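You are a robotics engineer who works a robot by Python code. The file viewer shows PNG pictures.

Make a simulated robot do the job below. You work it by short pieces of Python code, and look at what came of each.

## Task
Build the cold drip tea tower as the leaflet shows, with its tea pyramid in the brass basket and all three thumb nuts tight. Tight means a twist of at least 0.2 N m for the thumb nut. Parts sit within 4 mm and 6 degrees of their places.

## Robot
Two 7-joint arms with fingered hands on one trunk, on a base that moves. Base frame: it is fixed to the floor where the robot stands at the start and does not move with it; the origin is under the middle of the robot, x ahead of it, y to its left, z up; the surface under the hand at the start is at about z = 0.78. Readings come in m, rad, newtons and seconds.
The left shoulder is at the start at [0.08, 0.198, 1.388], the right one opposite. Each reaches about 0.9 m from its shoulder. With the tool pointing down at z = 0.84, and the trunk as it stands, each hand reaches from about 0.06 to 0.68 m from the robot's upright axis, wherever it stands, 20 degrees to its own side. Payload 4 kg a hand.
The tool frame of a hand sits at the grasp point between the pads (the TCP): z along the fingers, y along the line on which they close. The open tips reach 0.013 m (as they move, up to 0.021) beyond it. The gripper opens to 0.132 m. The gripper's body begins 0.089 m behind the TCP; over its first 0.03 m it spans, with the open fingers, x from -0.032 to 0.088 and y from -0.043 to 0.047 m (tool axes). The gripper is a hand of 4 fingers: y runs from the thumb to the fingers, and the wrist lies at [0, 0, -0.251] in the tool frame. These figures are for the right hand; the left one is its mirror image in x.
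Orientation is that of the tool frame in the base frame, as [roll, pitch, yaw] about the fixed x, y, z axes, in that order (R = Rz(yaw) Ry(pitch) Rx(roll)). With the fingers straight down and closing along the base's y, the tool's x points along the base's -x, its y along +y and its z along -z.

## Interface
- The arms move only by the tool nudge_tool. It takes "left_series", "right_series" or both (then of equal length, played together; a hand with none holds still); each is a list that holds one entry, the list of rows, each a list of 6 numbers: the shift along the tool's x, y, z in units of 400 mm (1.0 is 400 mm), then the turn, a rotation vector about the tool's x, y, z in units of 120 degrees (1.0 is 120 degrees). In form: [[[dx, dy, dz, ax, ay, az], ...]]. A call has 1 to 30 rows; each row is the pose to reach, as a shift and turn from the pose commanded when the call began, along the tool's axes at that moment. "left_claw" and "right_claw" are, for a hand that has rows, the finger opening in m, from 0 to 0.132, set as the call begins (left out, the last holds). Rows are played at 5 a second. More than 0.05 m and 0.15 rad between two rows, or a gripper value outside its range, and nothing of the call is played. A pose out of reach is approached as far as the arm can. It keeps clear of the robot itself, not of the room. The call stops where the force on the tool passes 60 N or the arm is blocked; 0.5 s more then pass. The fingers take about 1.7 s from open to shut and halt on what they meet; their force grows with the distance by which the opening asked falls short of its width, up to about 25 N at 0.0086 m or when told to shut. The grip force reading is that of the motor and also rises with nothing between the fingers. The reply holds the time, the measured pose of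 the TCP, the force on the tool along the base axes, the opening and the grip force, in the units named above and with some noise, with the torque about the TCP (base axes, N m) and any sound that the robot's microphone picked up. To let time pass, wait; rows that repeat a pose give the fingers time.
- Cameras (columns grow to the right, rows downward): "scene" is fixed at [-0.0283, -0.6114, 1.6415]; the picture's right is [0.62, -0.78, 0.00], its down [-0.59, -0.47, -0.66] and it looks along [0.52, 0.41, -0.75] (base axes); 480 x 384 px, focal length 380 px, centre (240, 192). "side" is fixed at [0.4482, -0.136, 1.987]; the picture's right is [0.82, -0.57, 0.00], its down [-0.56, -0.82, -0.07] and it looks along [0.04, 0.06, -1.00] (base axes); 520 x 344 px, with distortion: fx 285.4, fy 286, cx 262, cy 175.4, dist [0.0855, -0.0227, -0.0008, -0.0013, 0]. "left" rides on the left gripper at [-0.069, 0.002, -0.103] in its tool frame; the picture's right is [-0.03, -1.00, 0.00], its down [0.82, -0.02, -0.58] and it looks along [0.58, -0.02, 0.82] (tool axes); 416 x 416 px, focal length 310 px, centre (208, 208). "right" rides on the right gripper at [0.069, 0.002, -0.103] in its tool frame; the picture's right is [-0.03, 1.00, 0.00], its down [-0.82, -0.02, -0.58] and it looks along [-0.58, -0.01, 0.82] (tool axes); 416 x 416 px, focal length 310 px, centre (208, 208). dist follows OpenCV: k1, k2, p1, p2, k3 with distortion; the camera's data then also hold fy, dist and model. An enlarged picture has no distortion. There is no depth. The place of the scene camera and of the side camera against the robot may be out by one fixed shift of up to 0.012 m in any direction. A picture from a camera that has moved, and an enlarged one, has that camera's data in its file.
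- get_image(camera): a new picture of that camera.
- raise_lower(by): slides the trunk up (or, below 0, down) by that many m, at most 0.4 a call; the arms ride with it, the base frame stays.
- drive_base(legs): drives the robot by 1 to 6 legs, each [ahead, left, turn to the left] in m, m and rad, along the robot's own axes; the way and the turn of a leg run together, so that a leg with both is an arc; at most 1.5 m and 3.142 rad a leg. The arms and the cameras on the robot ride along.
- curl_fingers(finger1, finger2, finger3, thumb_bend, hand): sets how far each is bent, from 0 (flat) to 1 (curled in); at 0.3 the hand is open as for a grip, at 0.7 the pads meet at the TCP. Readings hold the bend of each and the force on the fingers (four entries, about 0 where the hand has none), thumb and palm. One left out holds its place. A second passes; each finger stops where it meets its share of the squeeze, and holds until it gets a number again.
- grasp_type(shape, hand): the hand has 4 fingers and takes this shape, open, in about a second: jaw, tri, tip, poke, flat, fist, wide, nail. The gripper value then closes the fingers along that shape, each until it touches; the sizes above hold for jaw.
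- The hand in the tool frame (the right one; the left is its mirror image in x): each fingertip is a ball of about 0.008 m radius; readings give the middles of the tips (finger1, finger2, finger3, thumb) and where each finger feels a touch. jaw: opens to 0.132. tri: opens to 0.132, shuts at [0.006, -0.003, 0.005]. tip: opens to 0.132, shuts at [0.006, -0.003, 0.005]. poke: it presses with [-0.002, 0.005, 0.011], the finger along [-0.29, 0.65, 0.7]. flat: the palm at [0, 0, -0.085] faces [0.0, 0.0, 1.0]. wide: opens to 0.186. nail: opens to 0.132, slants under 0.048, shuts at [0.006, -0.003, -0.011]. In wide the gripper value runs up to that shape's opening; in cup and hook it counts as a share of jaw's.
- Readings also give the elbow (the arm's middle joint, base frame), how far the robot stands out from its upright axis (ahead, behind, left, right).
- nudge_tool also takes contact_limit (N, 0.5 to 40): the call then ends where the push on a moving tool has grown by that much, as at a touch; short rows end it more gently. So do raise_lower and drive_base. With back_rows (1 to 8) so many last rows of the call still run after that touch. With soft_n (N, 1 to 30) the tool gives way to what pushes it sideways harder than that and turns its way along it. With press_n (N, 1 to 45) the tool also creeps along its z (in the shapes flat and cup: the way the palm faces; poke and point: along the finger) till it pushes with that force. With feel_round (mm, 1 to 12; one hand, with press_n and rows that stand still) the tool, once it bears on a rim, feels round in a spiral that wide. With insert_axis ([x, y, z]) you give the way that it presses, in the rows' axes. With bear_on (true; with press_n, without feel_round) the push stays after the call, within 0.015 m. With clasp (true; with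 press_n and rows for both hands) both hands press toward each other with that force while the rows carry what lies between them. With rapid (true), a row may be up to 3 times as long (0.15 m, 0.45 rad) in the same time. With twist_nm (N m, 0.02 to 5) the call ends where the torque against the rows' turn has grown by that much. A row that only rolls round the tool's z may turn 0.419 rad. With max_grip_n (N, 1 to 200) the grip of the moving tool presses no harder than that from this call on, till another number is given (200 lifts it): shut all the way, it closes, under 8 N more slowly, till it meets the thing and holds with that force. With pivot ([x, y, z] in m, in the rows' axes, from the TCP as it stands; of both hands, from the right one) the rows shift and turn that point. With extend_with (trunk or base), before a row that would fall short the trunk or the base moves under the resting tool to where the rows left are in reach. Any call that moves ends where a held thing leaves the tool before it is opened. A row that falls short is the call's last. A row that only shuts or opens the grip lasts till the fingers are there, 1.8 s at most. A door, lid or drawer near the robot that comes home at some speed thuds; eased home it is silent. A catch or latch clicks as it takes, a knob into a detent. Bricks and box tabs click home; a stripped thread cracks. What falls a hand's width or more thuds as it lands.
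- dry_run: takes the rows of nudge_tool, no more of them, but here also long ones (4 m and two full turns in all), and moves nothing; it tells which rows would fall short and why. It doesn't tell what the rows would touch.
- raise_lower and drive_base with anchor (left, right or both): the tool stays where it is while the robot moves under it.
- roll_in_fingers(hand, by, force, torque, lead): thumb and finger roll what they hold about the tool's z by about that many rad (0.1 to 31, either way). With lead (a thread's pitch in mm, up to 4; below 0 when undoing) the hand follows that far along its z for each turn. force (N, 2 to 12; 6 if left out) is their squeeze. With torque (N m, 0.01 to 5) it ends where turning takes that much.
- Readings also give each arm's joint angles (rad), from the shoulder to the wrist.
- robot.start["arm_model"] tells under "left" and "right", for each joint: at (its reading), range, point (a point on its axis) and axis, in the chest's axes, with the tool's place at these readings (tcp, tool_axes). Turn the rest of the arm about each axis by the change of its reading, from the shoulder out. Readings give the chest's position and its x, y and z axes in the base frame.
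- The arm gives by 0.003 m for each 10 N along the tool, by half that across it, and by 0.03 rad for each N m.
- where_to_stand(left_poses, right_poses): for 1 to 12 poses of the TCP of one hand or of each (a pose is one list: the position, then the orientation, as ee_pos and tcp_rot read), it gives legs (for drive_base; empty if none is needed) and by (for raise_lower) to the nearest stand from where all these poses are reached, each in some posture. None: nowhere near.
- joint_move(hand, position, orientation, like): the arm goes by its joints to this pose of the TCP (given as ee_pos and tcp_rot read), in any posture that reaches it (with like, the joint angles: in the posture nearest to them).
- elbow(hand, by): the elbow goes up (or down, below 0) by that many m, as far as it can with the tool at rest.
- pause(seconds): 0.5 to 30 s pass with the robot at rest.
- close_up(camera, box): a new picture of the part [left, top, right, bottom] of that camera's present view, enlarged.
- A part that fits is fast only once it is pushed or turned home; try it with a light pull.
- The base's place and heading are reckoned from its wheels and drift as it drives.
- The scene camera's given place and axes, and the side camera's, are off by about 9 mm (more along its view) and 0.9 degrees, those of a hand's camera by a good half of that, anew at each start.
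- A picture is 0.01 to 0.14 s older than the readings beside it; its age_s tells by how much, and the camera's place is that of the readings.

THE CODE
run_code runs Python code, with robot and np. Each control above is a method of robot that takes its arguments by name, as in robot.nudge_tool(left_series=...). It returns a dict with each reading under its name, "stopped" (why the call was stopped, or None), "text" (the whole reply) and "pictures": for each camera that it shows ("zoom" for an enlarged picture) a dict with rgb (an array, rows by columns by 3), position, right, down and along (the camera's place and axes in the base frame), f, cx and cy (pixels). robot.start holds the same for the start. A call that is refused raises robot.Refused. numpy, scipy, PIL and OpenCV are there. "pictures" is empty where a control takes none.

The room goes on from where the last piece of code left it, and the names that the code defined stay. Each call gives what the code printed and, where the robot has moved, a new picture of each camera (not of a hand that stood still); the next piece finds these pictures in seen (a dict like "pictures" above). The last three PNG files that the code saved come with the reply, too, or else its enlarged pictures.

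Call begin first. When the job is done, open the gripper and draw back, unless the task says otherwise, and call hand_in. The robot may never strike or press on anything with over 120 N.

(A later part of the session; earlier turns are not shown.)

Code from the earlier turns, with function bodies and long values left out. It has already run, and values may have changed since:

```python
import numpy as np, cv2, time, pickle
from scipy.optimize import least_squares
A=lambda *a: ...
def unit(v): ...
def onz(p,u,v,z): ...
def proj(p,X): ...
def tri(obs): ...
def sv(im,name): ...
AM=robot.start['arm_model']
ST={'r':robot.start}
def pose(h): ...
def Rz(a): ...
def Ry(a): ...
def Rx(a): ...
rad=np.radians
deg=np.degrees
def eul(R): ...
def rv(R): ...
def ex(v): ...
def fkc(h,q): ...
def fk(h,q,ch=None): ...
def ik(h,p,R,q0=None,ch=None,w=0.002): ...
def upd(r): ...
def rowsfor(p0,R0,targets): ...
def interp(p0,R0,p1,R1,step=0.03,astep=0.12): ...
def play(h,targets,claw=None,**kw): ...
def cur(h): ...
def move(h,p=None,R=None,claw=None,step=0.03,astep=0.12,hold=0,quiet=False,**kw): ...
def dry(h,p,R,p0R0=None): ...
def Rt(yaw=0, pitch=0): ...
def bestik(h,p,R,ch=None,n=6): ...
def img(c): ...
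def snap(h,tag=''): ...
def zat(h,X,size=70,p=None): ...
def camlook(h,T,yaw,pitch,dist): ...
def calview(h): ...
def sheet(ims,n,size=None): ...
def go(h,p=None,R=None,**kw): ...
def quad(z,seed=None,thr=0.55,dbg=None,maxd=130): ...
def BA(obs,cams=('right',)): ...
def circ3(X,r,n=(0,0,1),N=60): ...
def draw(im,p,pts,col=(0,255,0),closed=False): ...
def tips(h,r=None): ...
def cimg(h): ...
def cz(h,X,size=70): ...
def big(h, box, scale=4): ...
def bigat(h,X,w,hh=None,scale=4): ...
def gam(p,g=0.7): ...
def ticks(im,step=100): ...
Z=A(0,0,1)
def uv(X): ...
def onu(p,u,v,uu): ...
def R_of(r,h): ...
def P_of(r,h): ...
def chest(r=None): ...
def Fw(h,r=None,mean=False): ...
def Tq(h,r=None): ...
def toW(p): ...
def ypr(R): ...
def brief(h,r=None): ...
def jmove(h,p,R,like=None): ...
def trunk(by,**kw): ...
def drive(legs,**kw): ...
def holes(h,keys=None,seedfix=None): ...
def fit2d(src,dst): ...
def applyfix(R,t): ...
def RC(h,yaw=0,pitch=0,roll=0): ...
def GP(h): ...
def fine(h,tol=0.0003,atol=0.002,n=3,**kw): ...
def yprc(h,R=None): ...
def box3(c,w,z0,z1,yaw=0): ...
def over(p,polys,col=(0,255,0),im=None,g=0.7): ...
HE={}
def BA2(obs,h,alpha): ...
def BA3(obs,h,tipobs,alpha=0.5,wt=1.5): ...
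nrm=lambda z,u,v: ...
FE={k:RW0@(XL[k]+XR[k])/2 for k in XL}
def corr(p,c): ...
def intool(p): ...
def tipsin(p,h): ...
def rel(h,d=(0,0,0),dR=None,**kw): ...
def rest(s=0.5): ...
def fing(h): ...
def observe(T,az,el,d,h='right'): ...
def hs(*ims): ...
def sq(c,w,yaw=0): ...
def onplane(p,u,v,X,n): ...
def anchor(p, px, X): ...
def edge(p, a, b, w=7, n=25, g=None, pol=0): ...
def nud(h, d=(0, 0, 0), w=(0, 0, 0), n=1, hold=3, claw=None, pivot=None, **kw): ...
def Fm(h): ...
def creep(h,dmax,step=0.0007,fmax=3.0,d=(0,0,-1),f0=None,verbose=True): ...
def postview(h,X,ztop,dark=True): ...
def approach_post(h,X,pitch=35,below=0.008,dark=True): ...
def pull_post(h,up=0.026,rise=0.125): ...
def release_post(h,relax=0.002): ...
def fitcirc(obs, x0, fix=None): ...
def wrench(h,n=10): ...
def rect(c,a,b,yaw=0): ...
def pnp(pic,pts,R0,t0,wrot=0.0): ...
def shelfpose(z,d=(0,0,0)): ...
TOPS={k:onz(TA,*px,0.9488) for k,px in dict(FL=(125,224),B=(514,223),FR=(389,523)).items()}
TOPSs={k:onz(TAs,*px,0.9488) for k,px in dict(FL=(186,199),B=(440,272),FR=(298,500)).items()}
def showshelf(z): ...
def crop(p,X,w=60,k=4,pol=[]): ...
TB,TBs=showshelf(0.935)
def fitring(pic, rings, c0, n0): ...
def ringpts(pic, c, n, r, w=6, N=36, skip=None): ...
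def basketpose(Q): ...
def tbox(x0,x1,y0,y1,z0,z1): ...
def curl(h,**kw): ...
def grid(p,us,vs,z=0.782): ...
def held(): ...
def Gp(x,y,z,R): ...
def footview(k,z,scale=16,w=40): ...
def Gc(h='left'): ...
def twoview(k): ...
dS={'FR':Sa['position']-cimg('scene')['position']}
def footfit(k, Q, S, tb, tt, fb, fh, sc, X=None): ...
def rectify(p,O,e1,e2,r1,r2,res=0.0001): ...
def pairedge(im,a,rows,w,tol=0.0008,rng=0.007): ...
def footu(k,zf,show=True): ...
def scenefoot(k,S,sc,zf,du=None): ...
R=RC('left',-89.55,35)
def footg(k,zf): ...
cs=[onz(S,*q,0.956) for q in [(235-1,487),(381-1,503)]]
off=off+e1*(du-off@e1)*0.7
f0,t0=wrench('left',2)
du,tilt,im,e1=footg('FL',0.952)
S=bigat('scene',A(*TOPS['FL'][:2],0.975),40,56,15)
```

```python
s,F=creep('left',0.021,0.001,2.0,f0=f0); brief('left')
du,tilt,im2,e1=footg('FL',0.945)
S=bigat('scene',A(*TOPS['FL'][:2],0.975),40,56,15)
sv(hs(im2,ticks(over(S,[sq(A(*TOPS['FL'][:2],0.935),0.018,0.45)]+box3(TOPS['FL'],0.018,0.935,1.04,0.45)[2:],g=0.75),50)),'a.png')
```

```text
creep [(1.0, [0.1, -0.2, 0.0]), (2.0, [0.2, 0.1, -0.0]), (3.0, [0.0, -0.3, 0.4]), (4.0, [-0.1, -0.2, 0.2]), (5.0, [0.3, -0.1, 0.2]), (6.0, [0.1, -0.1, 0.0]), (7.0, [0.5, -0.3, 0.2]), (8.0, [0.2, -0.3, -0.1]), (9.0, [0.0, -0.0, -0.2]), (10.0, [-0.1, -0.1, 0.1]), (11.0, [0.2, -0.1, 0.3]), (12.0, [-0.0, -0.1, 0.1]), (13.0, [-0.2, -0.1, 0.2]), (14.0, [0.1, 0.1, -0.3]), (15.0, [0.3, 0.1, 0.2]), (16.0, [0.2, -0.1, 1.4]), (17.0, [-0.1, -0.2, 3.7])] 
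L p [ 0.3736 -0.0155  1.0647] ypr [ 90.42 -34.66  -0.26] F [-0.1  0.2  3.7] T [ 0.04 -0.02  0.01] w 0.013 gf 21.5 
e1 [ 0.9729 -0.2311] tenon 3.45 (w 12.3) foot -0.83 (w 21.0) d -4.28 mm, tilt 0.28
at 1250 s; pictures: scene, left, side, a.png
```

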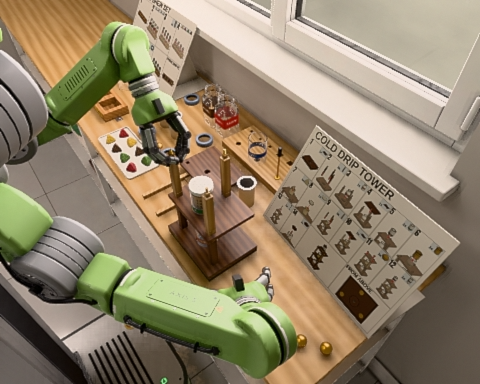

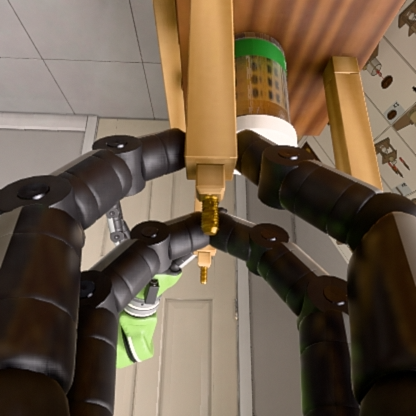

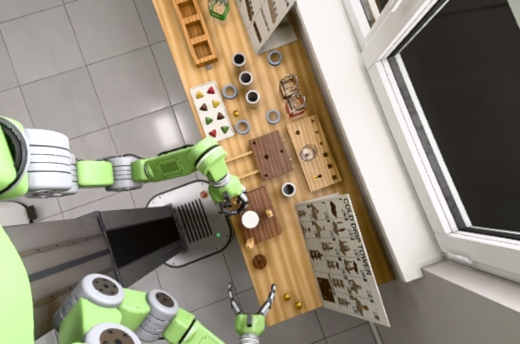

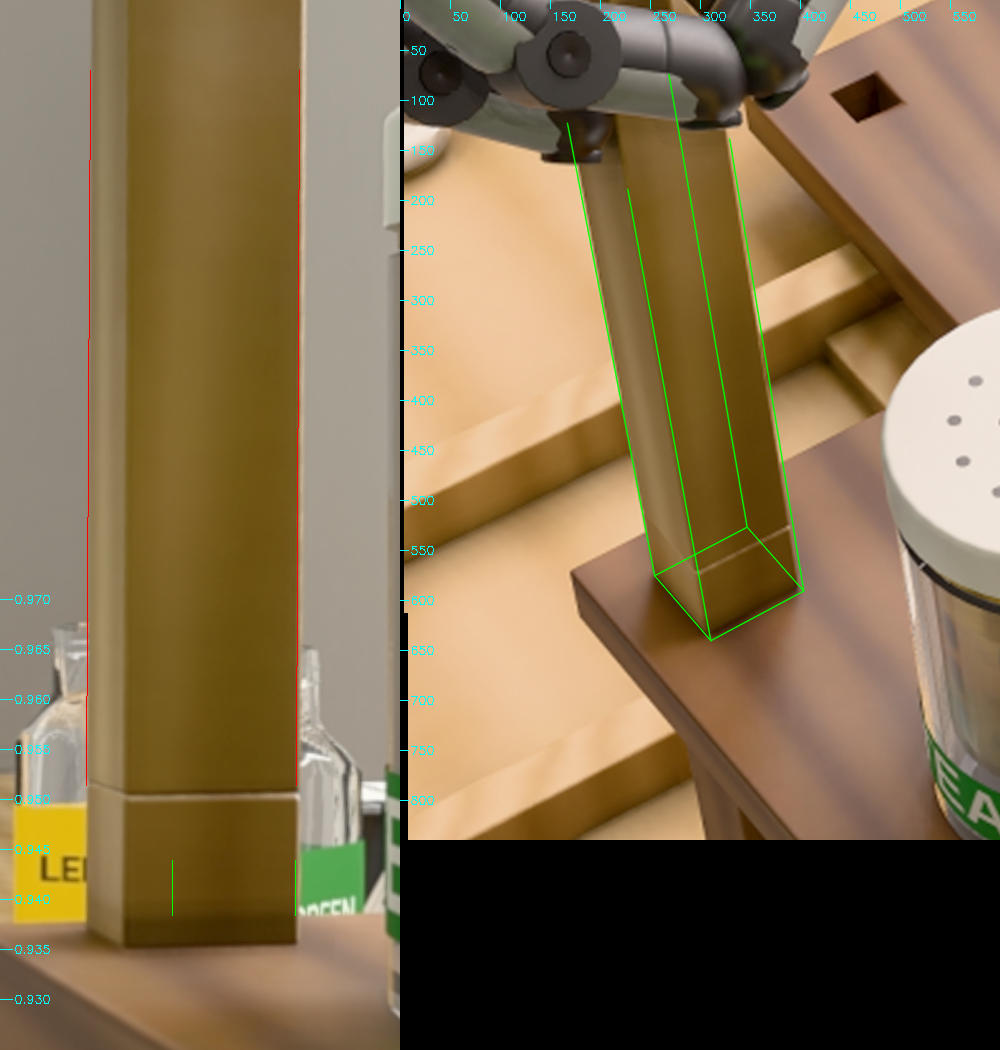

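```python
release_post('left')
go('left',A(0.42,0.14,1.13),RC('left',-90,25),step=0.03)
go('right',A(0.27,-0.48,0.95),RC('right',20,15),step=0.04)
R=RC('left',-89.55,0)
for z in (1.07,1.10,1.12): print(z,dry('left',A(0.4204,-0.070,z),R)[:420].split('\nleft fingertips')[0])
rest(0.5)
TB=bigat('scene',A(0.41,-0.074,1.06),110,90,9); TBs=bigat('side',A(0.41,-0.074,1.06),80,80,10)
sv(ticks(gam(TB,0.8),50),'a.png'); sv(ticks(gam(TBs,0.8),50),'b.png')
```

```text
L p [0.3722 0.0106 1.1256] ypr [ 90.48 -34.72  -0.21] F [-0.1  0.8  0.7] T [ 0.02  0.01 -0.03] w 0.0367 gf 0.0 
Traceback (most recent call last):
  File "code161", line 2, in <module>
    go('left',A(0.42,0.14,1.13),RC('left',-90,25),step=0.03)
    ~~^^^^^^^^^^^^^^^^^^^^^^^^^^^^^^^^^^^^^^^^^^^^^^^^^^^^^^
  File "code13", line 6, in go
    raise RuntimeError('DRY: '+t)
RuntimeError: DRY: left hand would fall short: row 3 (row 3: joint 3, 6 at its end (1 is at the shoulder); short by 0.048 m and 0.052 rad; no clear posture reaches the last pose from here; it does with the base 0.0 m ahead and 0.1 to the left; it does with the tool turned by [-0.052, -0.227, 0.105] rad about the base axes; with extend_with the robot looks for a place from which the rows are in reach)
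left fingertips at the last pose, as now bent (base frame): [[0.421, 0.053, 1.117], [0.413, 0.022, 1.132], [0.464, 0.009, 1.132], [0.472, 0.041, 1.117]]
at 1255 s; pictures: scene, left, side
```

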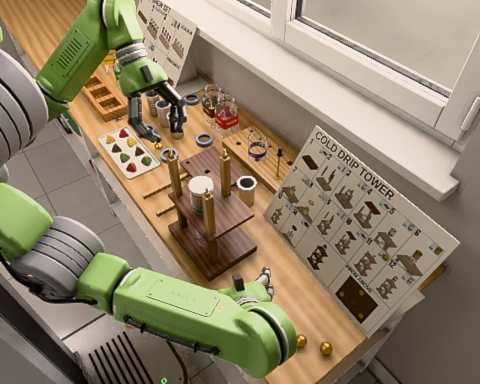

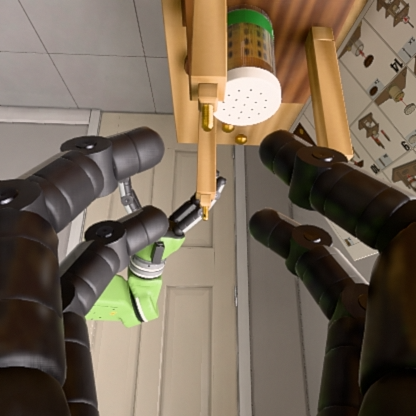

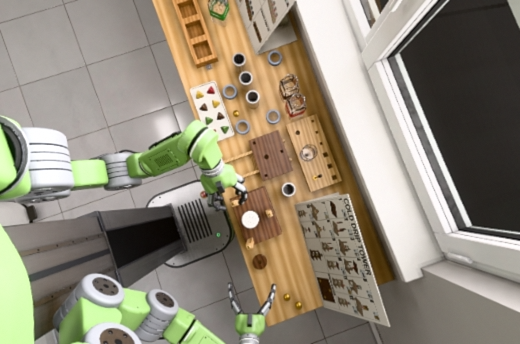

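```python
go('left',A(0.47,0.04,1.135),RC('left',-85,35),step=0.03,quiet=True)
go('left',A(0.57,0.12,1.12),RC('left',-85,15),step=0.03)
go('right',A(0.27,-0.48,0.95),RC('right',20,15),step=0.04)
R=RC('left',-89.55,0)
for z in (1.07,1.10,1.12): print(z,dry('left',A(0.4204,-0.070,z),R)[:420].split('\nleft fingertips')[0])
print(np.array(AM['left']['range']), ST['r']['left_joint angles'])
rest(0.5)
TB=bigat('scene',A(0.41,-0.074,1.06),110,90,9); TBs=bigat('side',A(0.41,-0.074,1.06),80,80,10)
sv(ticks(gam(TB,0.8),50),'a.png'); sv(ticks(gam(TBs,0.8),50),'b.png')
```

```text
L p [0.5701 0.1224 1.1221] ypr [ 95.35 -15.3   -0.15] F [-0.4 -0.6  0.5] T [ 0.01  0.01 -0.01] w 0.0367 gf 0.0 
R p [ 0.2684 -0.4788  0.9524] ypr [20.29 14.84 -0.15] F [ 0.2 -0.5 -0.1] T [-0.01 -0.02 -0.01] w 0.1317 gf 0.1 
1.07 every row is in reach
1.1 every row is in reach
1.12 every row is in reach
[[-1.8675  1.8675]
 [-1.1519  2.1642]
 [-0.4538  1.6581]
 [ 0.0349  2.5656]
 [-2.8623  2.8623]
 [-2.8623  2.8623]
 [-3.002   3.002 ]] [-0.017, 0.147, 1.157, 0.75, 2.304, 2.681, -0.901]
at 1261 s; pictures: scene, right, left, side, a.png, b.png
```

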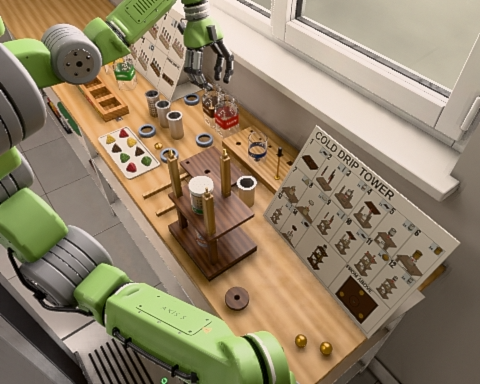

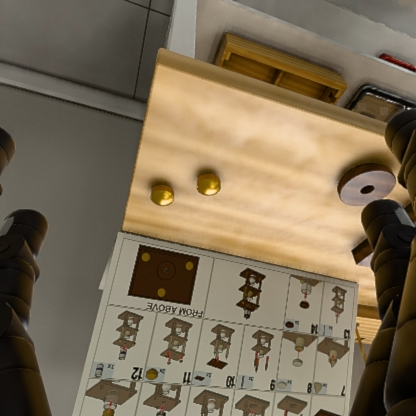

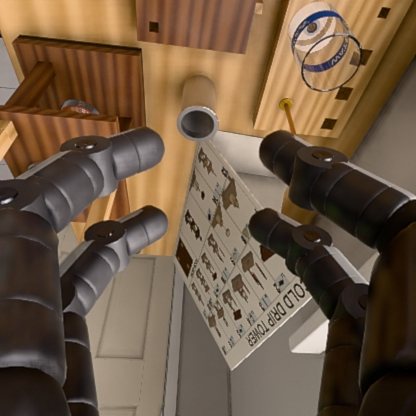

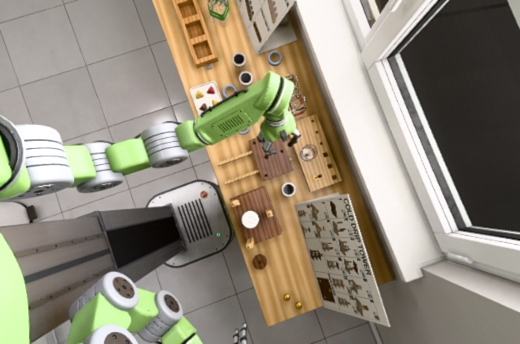

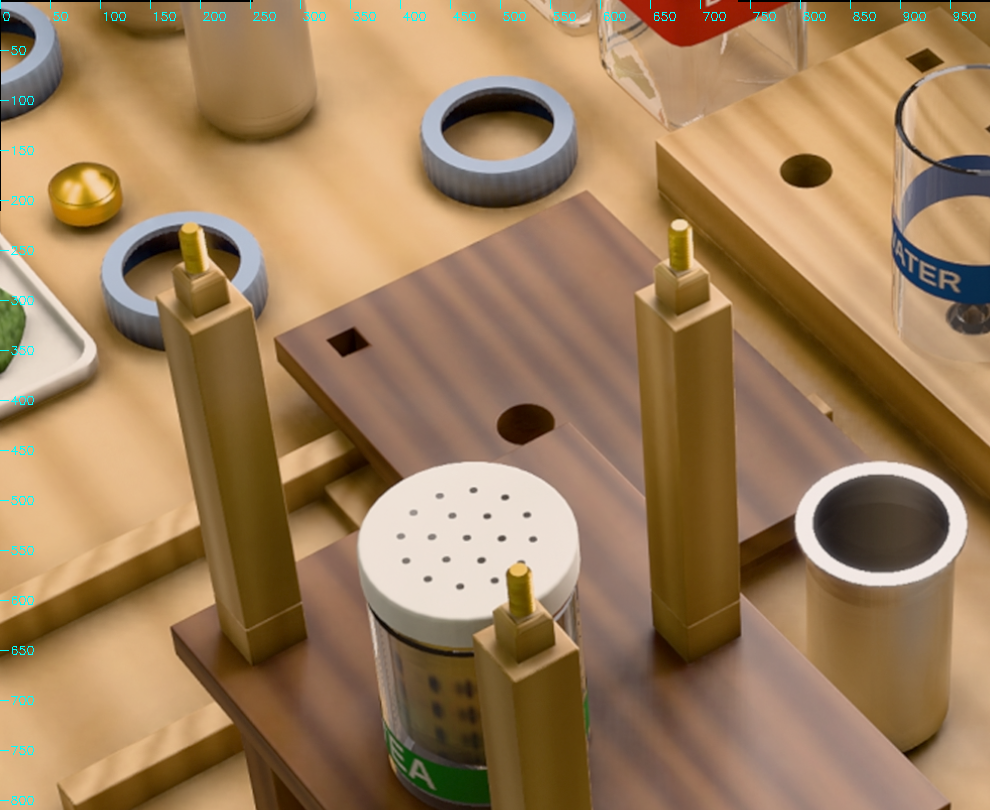

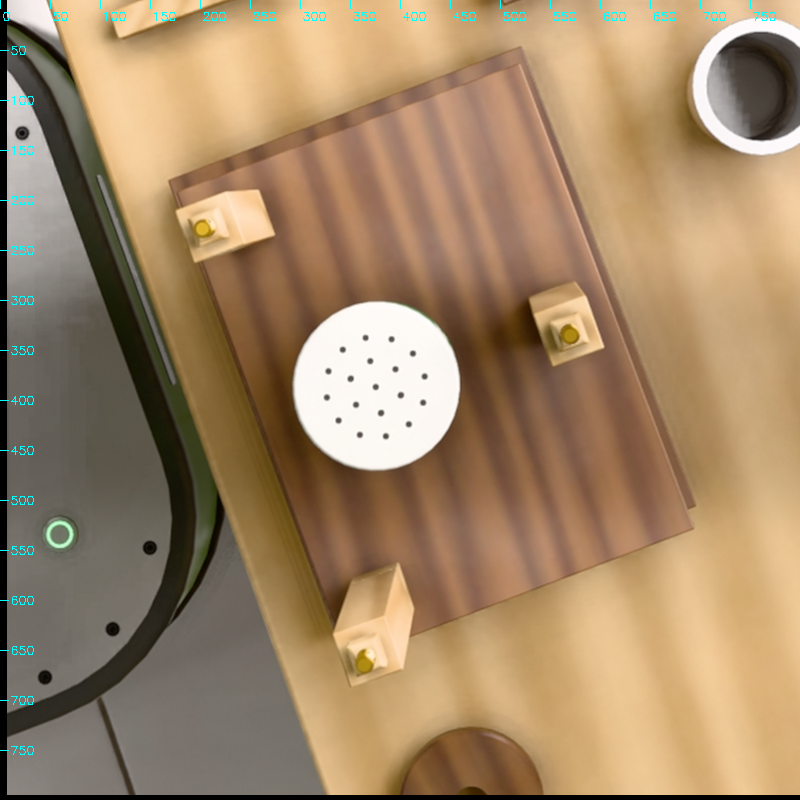

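```python
pxS={'FL':(190,229),'B':(679,225),'FR':(519,569)}; pxT={'FL':(203,229),'B':(571,335),'FR':(364,662)}
STUD={}
for k in pxS:
    X,e=tri([(TB,*pxS[k]),(TBs,*pxT[k])]); STUD[k]=X; print(k,X,e,'scene',onz(TB,*pxS[k],1.0826),'side',onz(TBs,*pxT[k],1.0826),TOPS[k][:2],TOPSs[k][:2])
print([round(np.linalg.norm((STUD[a]-STUD[b])[:2]),4) for a,b in [('FL','FR'),('FL','B'),('FR','B')]], np.hypot(0.096,0.072))
go('left',A(0.557,0.136,1.06),RC('left',-90.35,0),step=0.03,quiet=True)
r=upd(robot.grasp_type(shape='wide',hand='left'))
move('left',claw=0.150,hold=3,quiet=True)
trunk(-0.075); brief('right')
go('left',A(0.557,0.150,0.90),RC('left',-90.35,0),step=0.025); rest(0.5); fing('left')
H=holes('left',['s2FL','s2FR','s2B'])
for k,z,px,X in H: print(k,X,FE[k],X-FE[k])
P1=cimg('left'); SC=A(0.5585,0.134,0.8088)
def shelfpoly(c,yaw,z): 
    R_=Rz(rad(yaw)); q=np.array([[1,1,0],[1,-1,0],[-1,-1,0],[-1,1,0],[1,1,0]])*A(0.067,0.09,0)
    return [A(c[0],c[1],z)+q@R_.T]+[sq(A(c[0],c[1],z)+R_@A(*o,0),0.0113,yaw) for o in [(-0.048,0.072),(-0.048,-0.072),(0.048,0)]]+[circ3(A(c[0],c[1],z)+R_@A(-0.0195,0,0),0.01,Z)]
P1=big('left',[0,0,416,416],2)
sv(ticks(over(P1,shelfpoly(SC,-0.35,0.8088))),'a.png')
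```

```text
FL [ 0.3714 -0.0012  1.0858] [0.0006, 0.0006] scene [0.3724 0.0025 1.0826] side [ 0.3716 -0.0014  1.0826] [ 0.3718 -0.0008] [ 0.3721 -0.0024]
B [ 0.4679 -0.0722  1.0863] [0.0005, 0.0005] scene [ 0.4698 -0.0685  1.0826] side [ 0.4683 -0.0727  1.0826] [ 0.4684 -0.0727] [ 0.468 -0.073]
FR [ 0.3728 -0.144   1.0864] [0.0003, 0.0003] scene [ 0.3743 -0.1408  1.0826] side [ 0.3726 -0.1447  1.0826] [ 0.3731 -0.1446] [ 0.373  -0.1457]
[np.float64(0.1428), np.float64(0.1198), np.float64(0.1192)] 0.12
chest [ 0.0035 -0.0081  1.3572] None
R p [ 0.2687 -0.4786  0.8776] ypr [20.35 14.84 -0.21] F [-0.5 -0.3  0.2] T [0.01 0.   0.  ] w 0.1317 gf 0.0 
L p [0.556  0.1492 0.8995] ypr [89.79 -0.17  0.03] F [ 0.1 -0.6 -0.7] T [ 0.   -0.02 -0.01] w 0.1485 gf 0.1 
  ff [0.0, 0.0, 0.0, 0.0, 0.0, 0.0] tips [[-0.0182, 0.0832, -0.0001], [0.0181, 0.083, 0.0003], [0.0176, -0.0818, -0.0002], [-0.019, -0.0826, 0.0004]] {'left_touch': [[-0.0183, 0.0087, 0.0049], None, None, [-0.0185, -0.0085, 0.0038]]}
s2B [0.6054 0.1358 0.8091] [0.6067 0.1337 0.8091] [-0.0014  0.002   0.    ]
at 1269 s; pictures: scene, right, left, side, a.png
```

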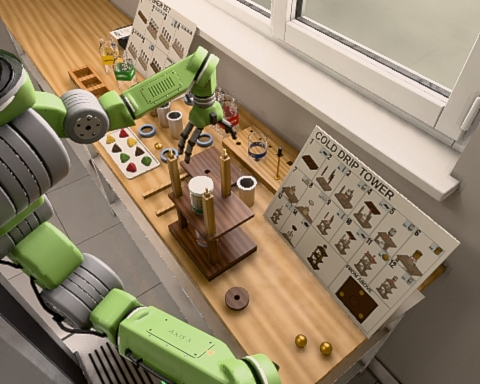

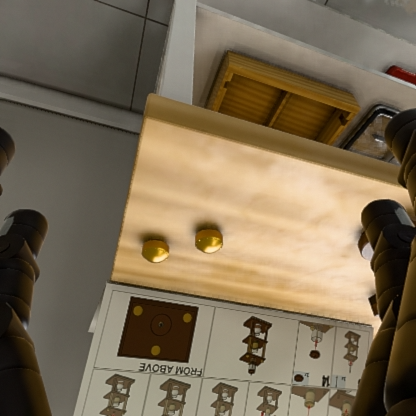

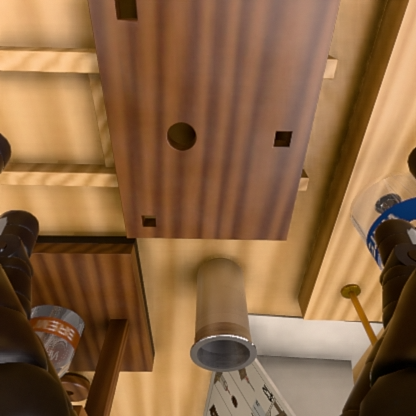

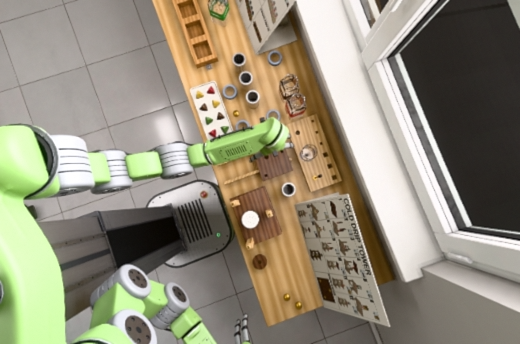

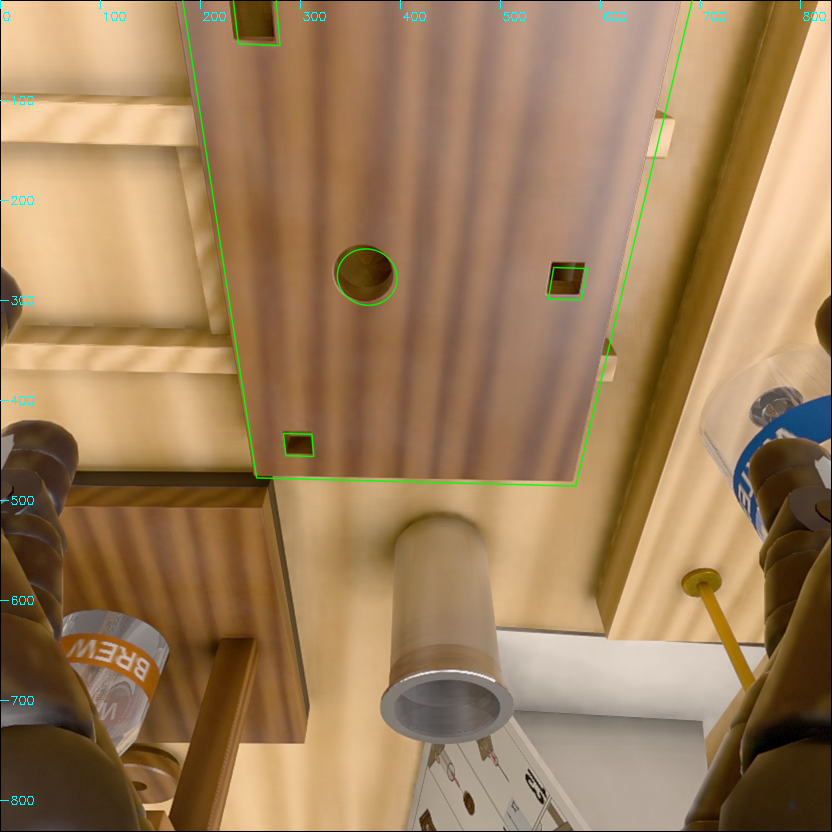

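```python
print('rails',onz(P1,150,143,0.797),onz(P1,150,326,0.797),'rack',onz(P1,700,300,0.8075),onz(P1,612,638,0.8075))
a=onz(P1,184,0,0.8088);b=onz(P1,258,475,0.8088);c=onz(P1,576,481,0.8088);d=onz(P1,682,0,0.8088); print(a,b,c,d)
print('yaw',deg(np.arctan2(-(a-b)[0],(a-b)[1])),deg(np.arctan2(-(d-c)[0],(d-c)[1])))
uc=(a[0]+b[0]+c[0]+d[0])/4; rh=onz(P1,364,273,0.8088); print(uc,rh)
R=RC('left',-90.1,0)
go('left',A(uc,rh[1],0.84),R,claw=0.141,step=0.015,quiet=True); rest(0.5)
P2=big('left',[0,0,416,416],2); T=tipsin(P2,'left'); G=T.copy(); G[:,2]=0.8088; print(P2['pt'],T)
sv(ticks(over(P2,[circ3(g,0.008,Z) for g in G])),'a.png')
```

```text
rails [0.4708 0.1722 0.797 ] [0.4566 0.108  0.797 ] rack [0.6533 0.1285 0.8075] [ 0.6627 -0.0621  0.8075]
[0.4923 0.2103 0.8088] [0.4918 0.046  0.8088] [0.6246 0.0464 0.8088] [0.6233 0.2136 0.8088]
yaw -0.1975802187150678 0.43425013747030655
0.5579798824025698 [0.538  0.1358 0.8088]
[0.5582 0.1345 0.8411] [[0.4789 0.1532 0.8369]
 [0.4795 0.117  0.8381]
 [0.6363 0.1163 0.8383]
 [0.6363 0.1537 0.8377]]
at 1271 s; pictures: scene, left, side, a.png
```

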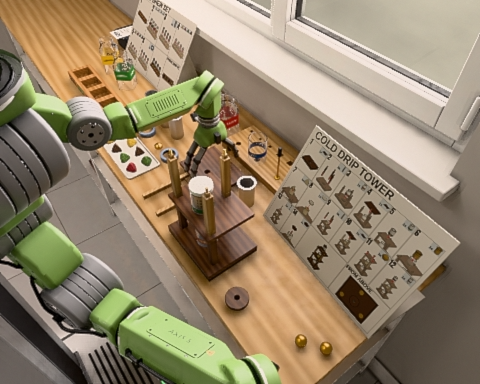

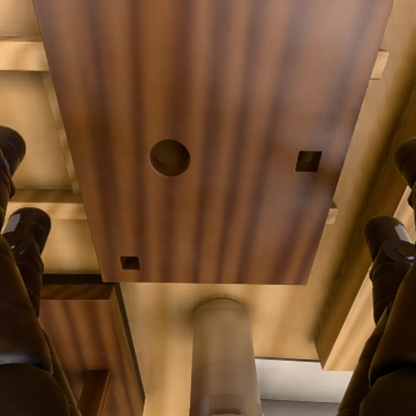

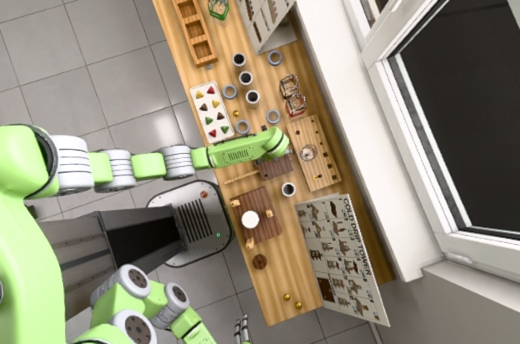

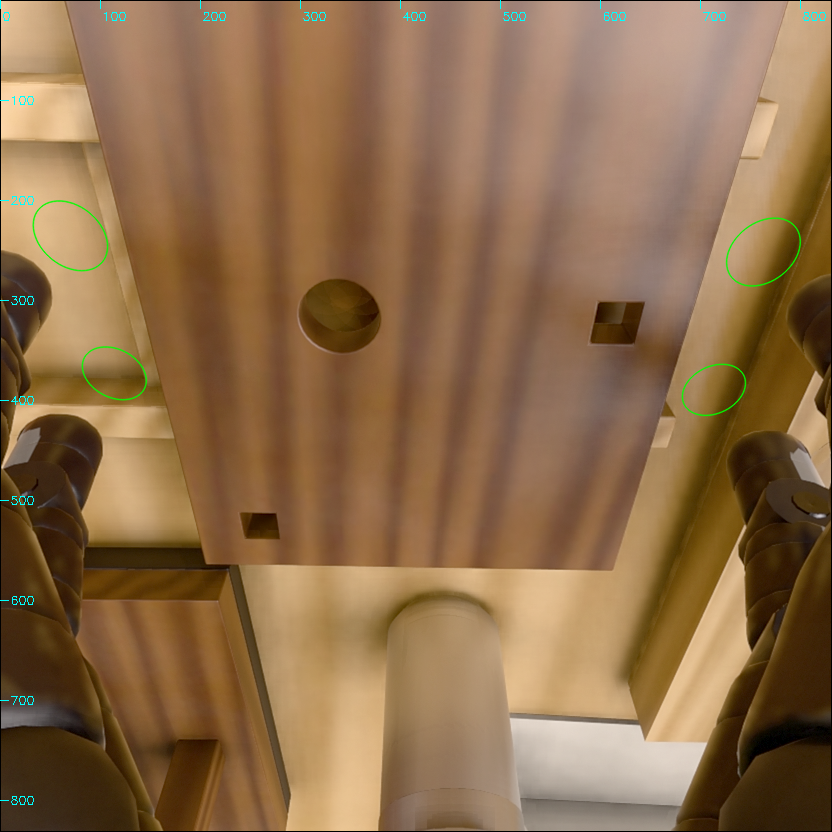

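```python
r=rel('left',[0,0.0012,-0.0345],step=0.006,contact_limit=3); assert not r['stopped']
f0,t0=wrench('left',4)
r=move('left',claw=0.12,hold=4); fing('left'); print(Fm('left'))
assert r['left_grip_width']>0.124 and r['left_finger_force']>8
r=rel('left',[0,0,0.02],step=0.004,contact_limit=8); fing('left'); w_=wrench('left',6); print(w_[0]-f0,w_[1]-t0)
P2=big('left',[0,0,416,416],2); sv(ticks(gam(P2,0.8)),'a.png')
```

```text
L p [0.5573 0.1353 0.8056] ypr [89.79 -0.17  0.03] F [-1.   0.4 -0.3] T [0.01 0.   0.01] w 0.139 gf 0.1 
L p [0.5596 0.1358 0.8074] ypr [89.79  0.06 -0.03] F [-0.8  0.1  2.4] T [ 0.09  0.06 -0.02] w 0.1278 gf 22.6 
  ff [22.4, 23.8, 23.8, 0.0, 22.0, 0.0] tips [[-0.0181, 0.0723, 0.0053], [0.0175, 0.0722, 0.0047], [0.0184, -0.0721, 0.0051], [-0.0185, -0.0723, 0.0062]] {'left_touch': [[-0.0184, 0.0668, -0.0021], [0.0179, 0.067, -0.0006], [0.018, -0.0669, -0.0001], [-0.019, -0.0673, -0.0008]]}
[-0.6236  0.0578  0.52  ]
L p [0.5586 0.1368 0.8266] ypr [89.74  0.06 -0.03] F [-0.2 -0.5 -2.1] T [-0.03 -0.02  0.  ] w 0.1279 gf 23.5 
  ff [22.9, 23.6, 23.7, 0.1, 22.6, 0.0] tips [[-0.0181, 0.0723, 0.0053], [0.0175, 0.0722, 0.0047], [0.0184, -0.0721, 0.0051], [-0.0185, -0.0723, 0.0062]] {'left_touch': [[-0.018, 0.0671, -0.0007], [0.0179, 0.0671, 0.0005], [0.0177, -0.0669, 0.0004], [-0.019, -0.0672, -0.0005]]}
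[ 0.1714 -0.0956 -1.8725] [-0.022  -0.0082  0.0225]
at 1281 s; pictures: scene, left, side, a.png
```

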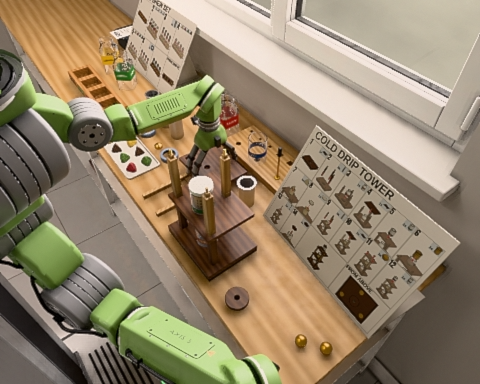

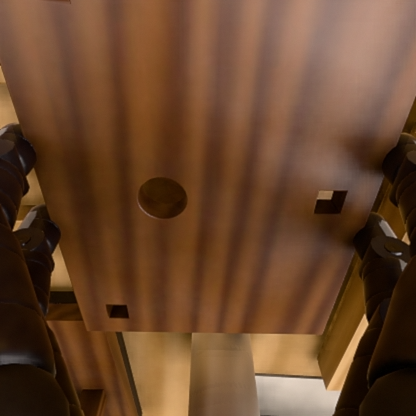

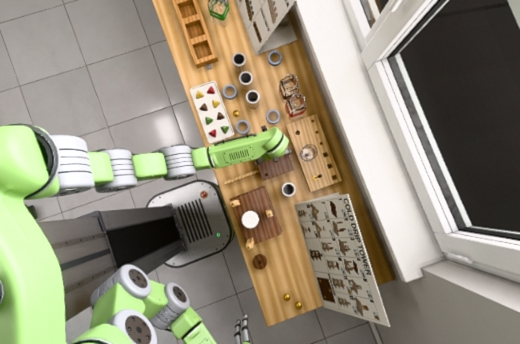

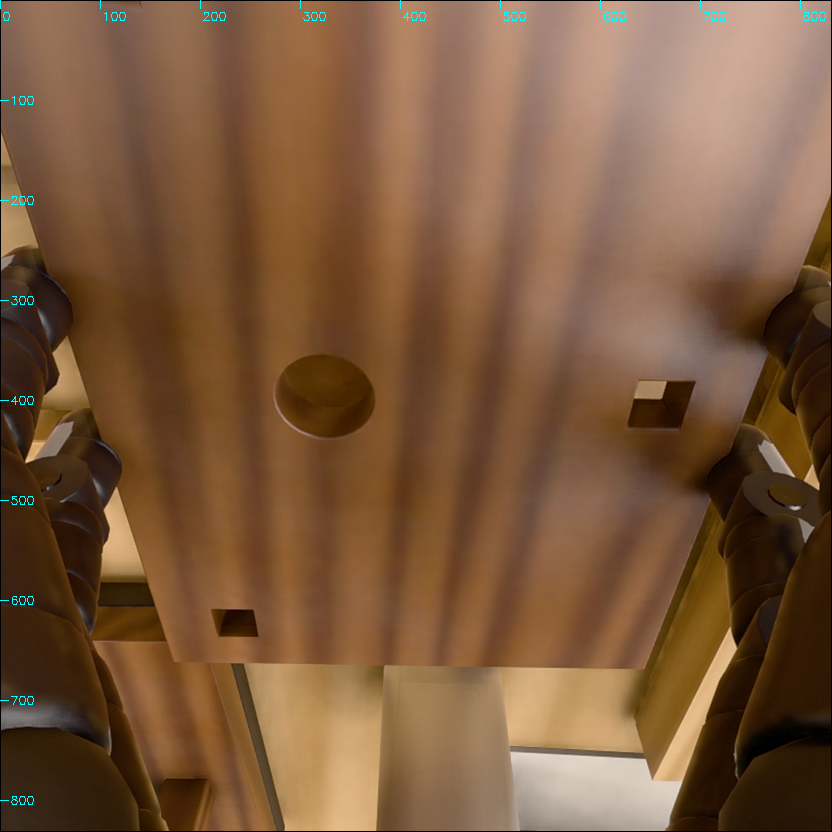

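```python
Pt=intool(P2); h_=0.00565
obj=[(0.048-h_,h_),(0.048+h_,h_),(0.048+h_,-h_),(0.048-h_,-h_),(-0.048-h_,-0.072+h_),(-0.048+h_,-0.072+h_),(-0.048+h_,-0.072-h_),(-0.048-h_,-0.072-h_),(-0.0195,0.010),(-0.0195,-0.010),(-0.0295,0),(-0.0095,0)]
px=[(636,379),(696,380),(683,429),(627,428),(212,608),(254,609),(259,637),(218,636),(324,354),(326,438),(274,395),(376,398)]
R0=RC('left',-90,0).T
def fres(x):
    Rr=ex(x[3:6])@R0; X=x[:3]+np.c_[A(obj),np.zeros(len(obj))]@Rr.T
    e=(proj(Pt,X)-A(px)).ravel()
    c1=proj(Pt,x[:3]+Rr@A(-x[6],-0.09,0))-A(174,661); c2=proj(Pt,x[:3]+Rr@A(x[6],-0.09,0))-A(645,669)
    q=onplane(Pt,0,128,x[:3],Rr[:,2]); c3=((Rr.T@(q-x[:3]))[0]+x[6])*5000; q=onplane(Pt,832,198,x[:3],Rr[:,2]); c4=((Rr.T@(q-x[:3]))[0]-x[6])*5000
    return np.r_[e,c1,c2,c3,c4]
s=least_squares(fres,[0,0,0,0,0,0,0.0665],x_scale=[.001]*3+[.01]*3+[.001]); print(s.x[:3],deg(s.x[3:6]),s.x[6],np.abs(s.fun).max())
ShT=(s.x[:3].copy(),ex(s.x[3:6])@R0)
go('left',A(0.56,0.145,0.93),step=0.025,quiet=True)
go('left',A(0.58,0.15,1.035),step=0.025,quiet=True)
trunk(1.433-chest()[0][2]); brief('left')
Rs=Rz(rad(0.45)); Rt_=Rs@ShT[1].T
def shelfTCP(z): return A(0.4204,-0.0745,z)-Rt_@ShT[0]
print(yprc('left',Rt_),shelfTCP(1.11)); print(dry('left',shelfTCP(1.112),Rt_)[:300])
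```

```text
[ 0.0007 -0.0006 -0.0014] [-0.1691  0.4735 -0.4076] 0.06669000235629138 3.11782354886401
chest [ 0.0046 -0.0071  1.4297] None
L p [0.5821 0.1495 1.1093] ypr [89.85 -0.06  0.02] F [ 0.9 -0.1 -2. ] T [-0.04 -0.02  0.02] w 0.1279 gf 23.2 
[-89.96  -0.47   0.17] [ 0.4198 -0.0738  1.1086]
every row is in reach
left fingertips at the last pose, as now bent (base frame): [[0.322, -0.139, 1.106], [0.314, -0.174, 1.106], [0.453, -0.21, 1.107], [0.463, -0.174, 1.107]]
at 1285 s; pictures: scene, right, left, side
```

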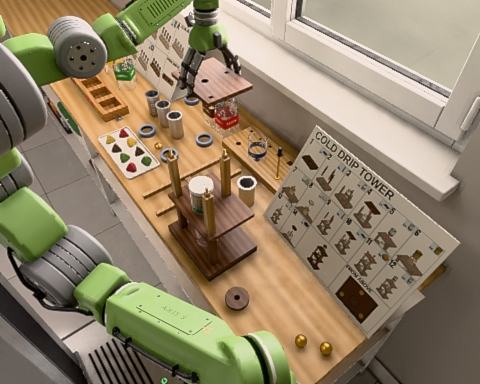

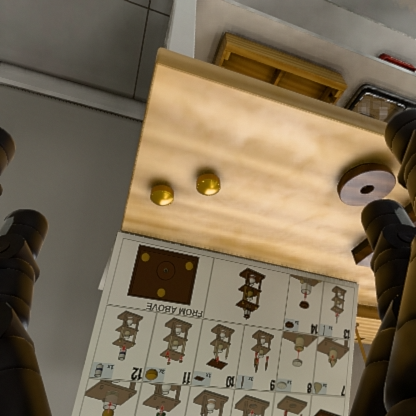

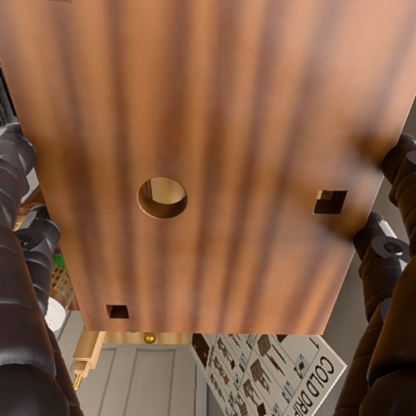

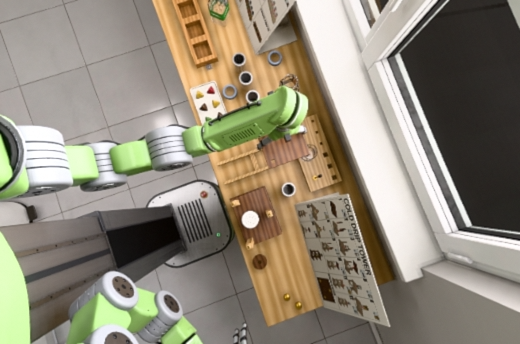

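```python
go('left',A(0.56,0.08,1.121),Rt_,step=0.02,quiet=True)
r=go('left',shelfTCP(1.121),Rt_,step=0.02); 
r=go('left',shelfTCP(1.105),Rt_,step=0.005,contact_limit=3); rest(0.5)
STS={k:onz(TB,*pxS[k],1.086) for k in pxS}; STT={k:onz(TBs,*pxT[k],1.086) for k in pxT}
def showshelf2(z):
    a=bigat('scene',A(0.41,-0.074,z),100,90,8); b=bigat('side',A(0.41,-0.074,z),80,80,9)
    sv(hs(ticks(over(a,[sq(A(X[0],X[1],z),0.0113,0.45) for X in STS.values()]),50),ticks(over(b,[sq(A(X[0],X[1],z),0.0113,0.45) for X in STT.values()]),50)),'a.png'); return a,b
a_,b_=showshelf2(1.105)
```

```text
L p [ 0.418  -0.074   1.1211] ypr [89.79  0.4  -0.26] F [ 0.4  0.5 -2.3] T [-0.01 -0.01  0.01] w 0.1279 gf 22.9 
L p [ 0.4184 -0.0728  1.1032] ypr [89.79  0.52 -0.15] F [-0.2  0.3 -1.7] T [ 0.   -0.01 -0.03] w 0.1279 gf 23.4
at 1291 s; pictures: scene, left, side, a.png
```

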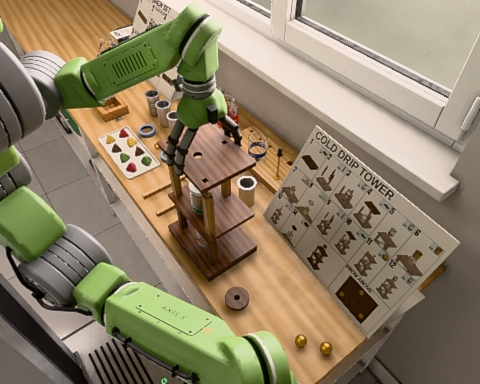

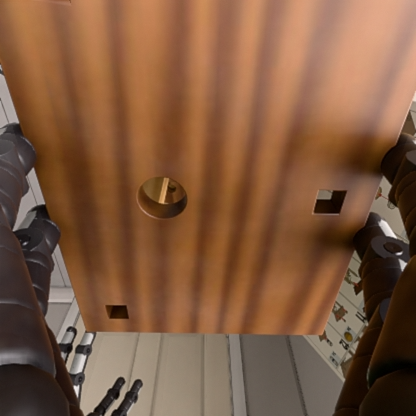

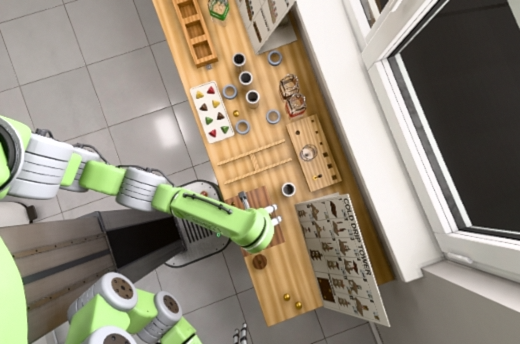

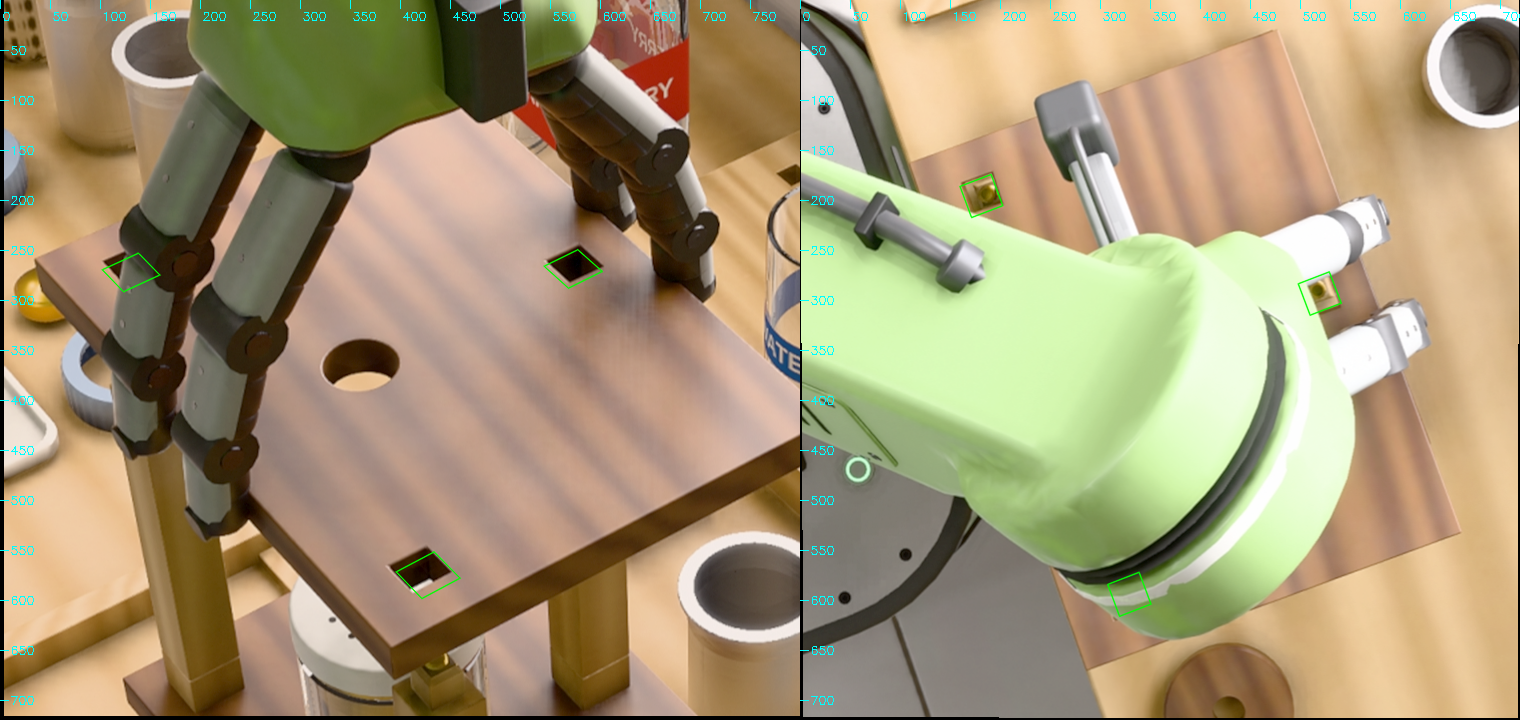

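```python
f0,t0=wrench('left',3)
r=rel('left',[0.0004,-0.0003,-0.016],step=0.003,contact_limit=2); rest(0.5); print(Fm('left')-f0)
def holezoom(z):
    ims=[]
    for cam,D,ks in (('scene',STS,('FL','B','FR')),('side',STT,('FL','B'))):
        for k in ks:
            X=A(D[k][0],D[k][1],z); w=18 if cam=='scene' else 12; p=bigat(cam,X,w,w,300/w)
            im=gam(p,0.7).copy(); draw(im,p,sq(X,0.0113,0.45),(0,255,0)); ims.append(im)
    sv(hs(*ims),'a.png')
holezoom(1.0895)
```

```text
L p [ 0.4202 -0.0745  1.0896] ypr [89.79  0.4  -0.15] F [ 0.3 -0.4 -1.5] T [-0.    0.02  0.02] w 0.1277 gf 22.6 
[ 0.1952 -0.253   0.1767]
at 1295 s; pictures: scene, left, side, a.png
```

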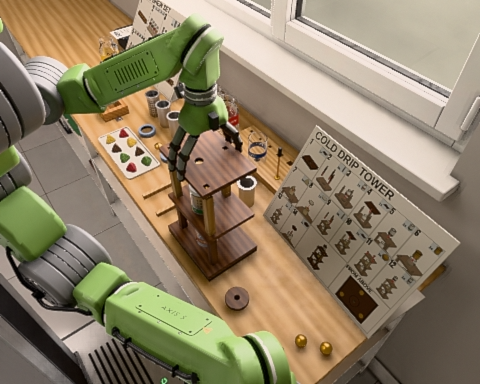

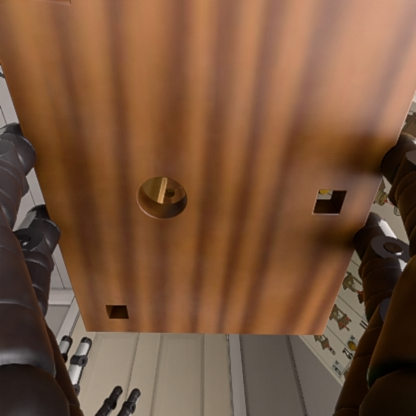

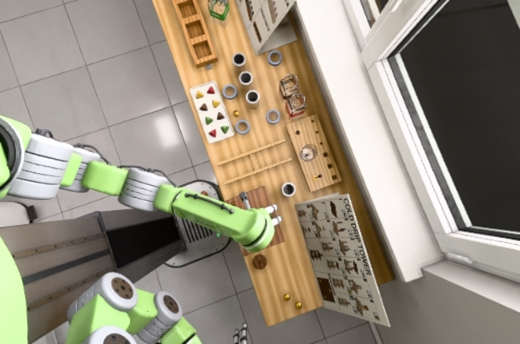

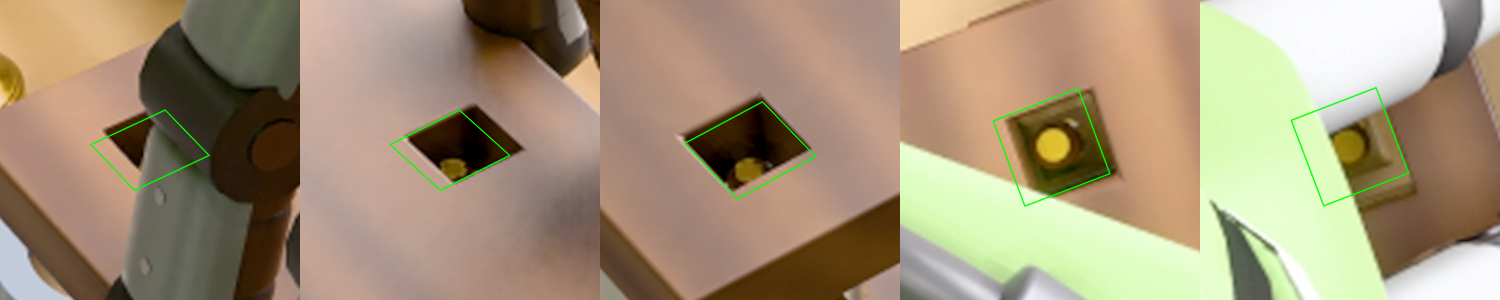

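```python
nud('left',[-0.00033,0.0009,-0.002],w=[0,0,rad(0.77)],pivot=A(0.404,-0.074,1.09)); print(Fm('left')-f0)
holezoom(1.0895)
```

```text
[-0.2582 -0.2963  0.1067]
at 1295 s; pictures: scene, side, a.png
```

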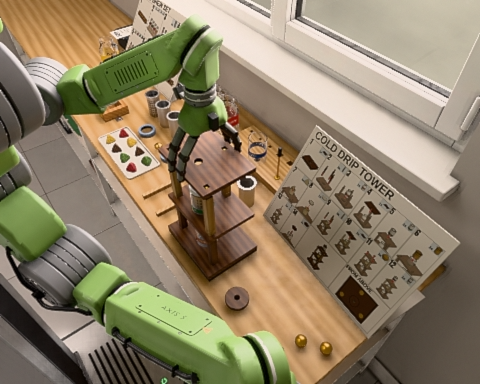

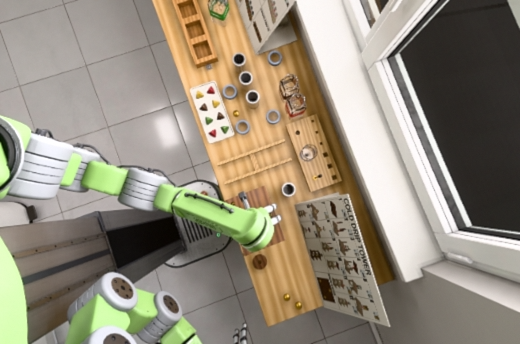

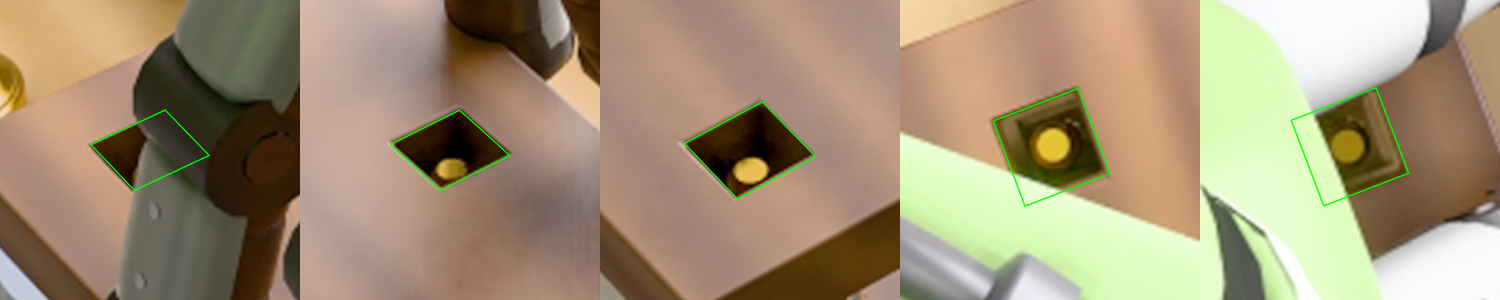

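```python
s,F=creep('left',0.020,0.001,4.0,f0=f0); brief('left'); w_=wrench('left',4); print(w_[0]-f0,w_[1]-t0)
holezoom(1.0895-s+0.001)
S=bigat('scene',A(0.41,-0.074,1.06),110,90,8); sv(gam(S,0.8),'b.png')
```

```text
creep [(1.0, [0.2, -0.2, 0.3]), (2.0, [0.3, 0.0, 0.0]), (3.0, [-0.5, 0.1, 0.2]), (4.0, [-0.1, 0.1, 0.5]), (5.0, [-0.2, -0.1, 0.5]), (6.0, [-0.1, -0.3, -0.1]), (7.0, [0.3, -0.4, 0.2]), (8.0, [0.2, -0.2, 0.2]), (9.0, [0.0, -0.2, -0.4]), (10.0, [-0.1, -0.1, 0.0]), (11.0, [-0.2, -0.7, 0.2]), (12.0, [-0.3, -0.3, -0.1]), (13.0, [-0.2, 0.0, -0.1]), (14.0, [-0.4, -0.2, 0.5]), (15.0, [0.2, -0.0, 0.2]), (16.0, [0.4, -0.2, 2.2]), (17.0, [0.6, 0.2, 3.9]), (18.0, [0.5, -0.2, 5.7])] 
L p [ 0.4185 -0.0735  1.0707] ypr [90.71  0.46 -0.21] F [ 0.5 -1.5  3.8] T [ 0.01 -0.02 -0.02] w 0.1277 gf 23.2 
[ 0.3629 -0.4553  5.6342] [ 0.0616  0.0011 -0.0175]
at 1314 s; pictures: scene, left, side, a.png, b.png
```

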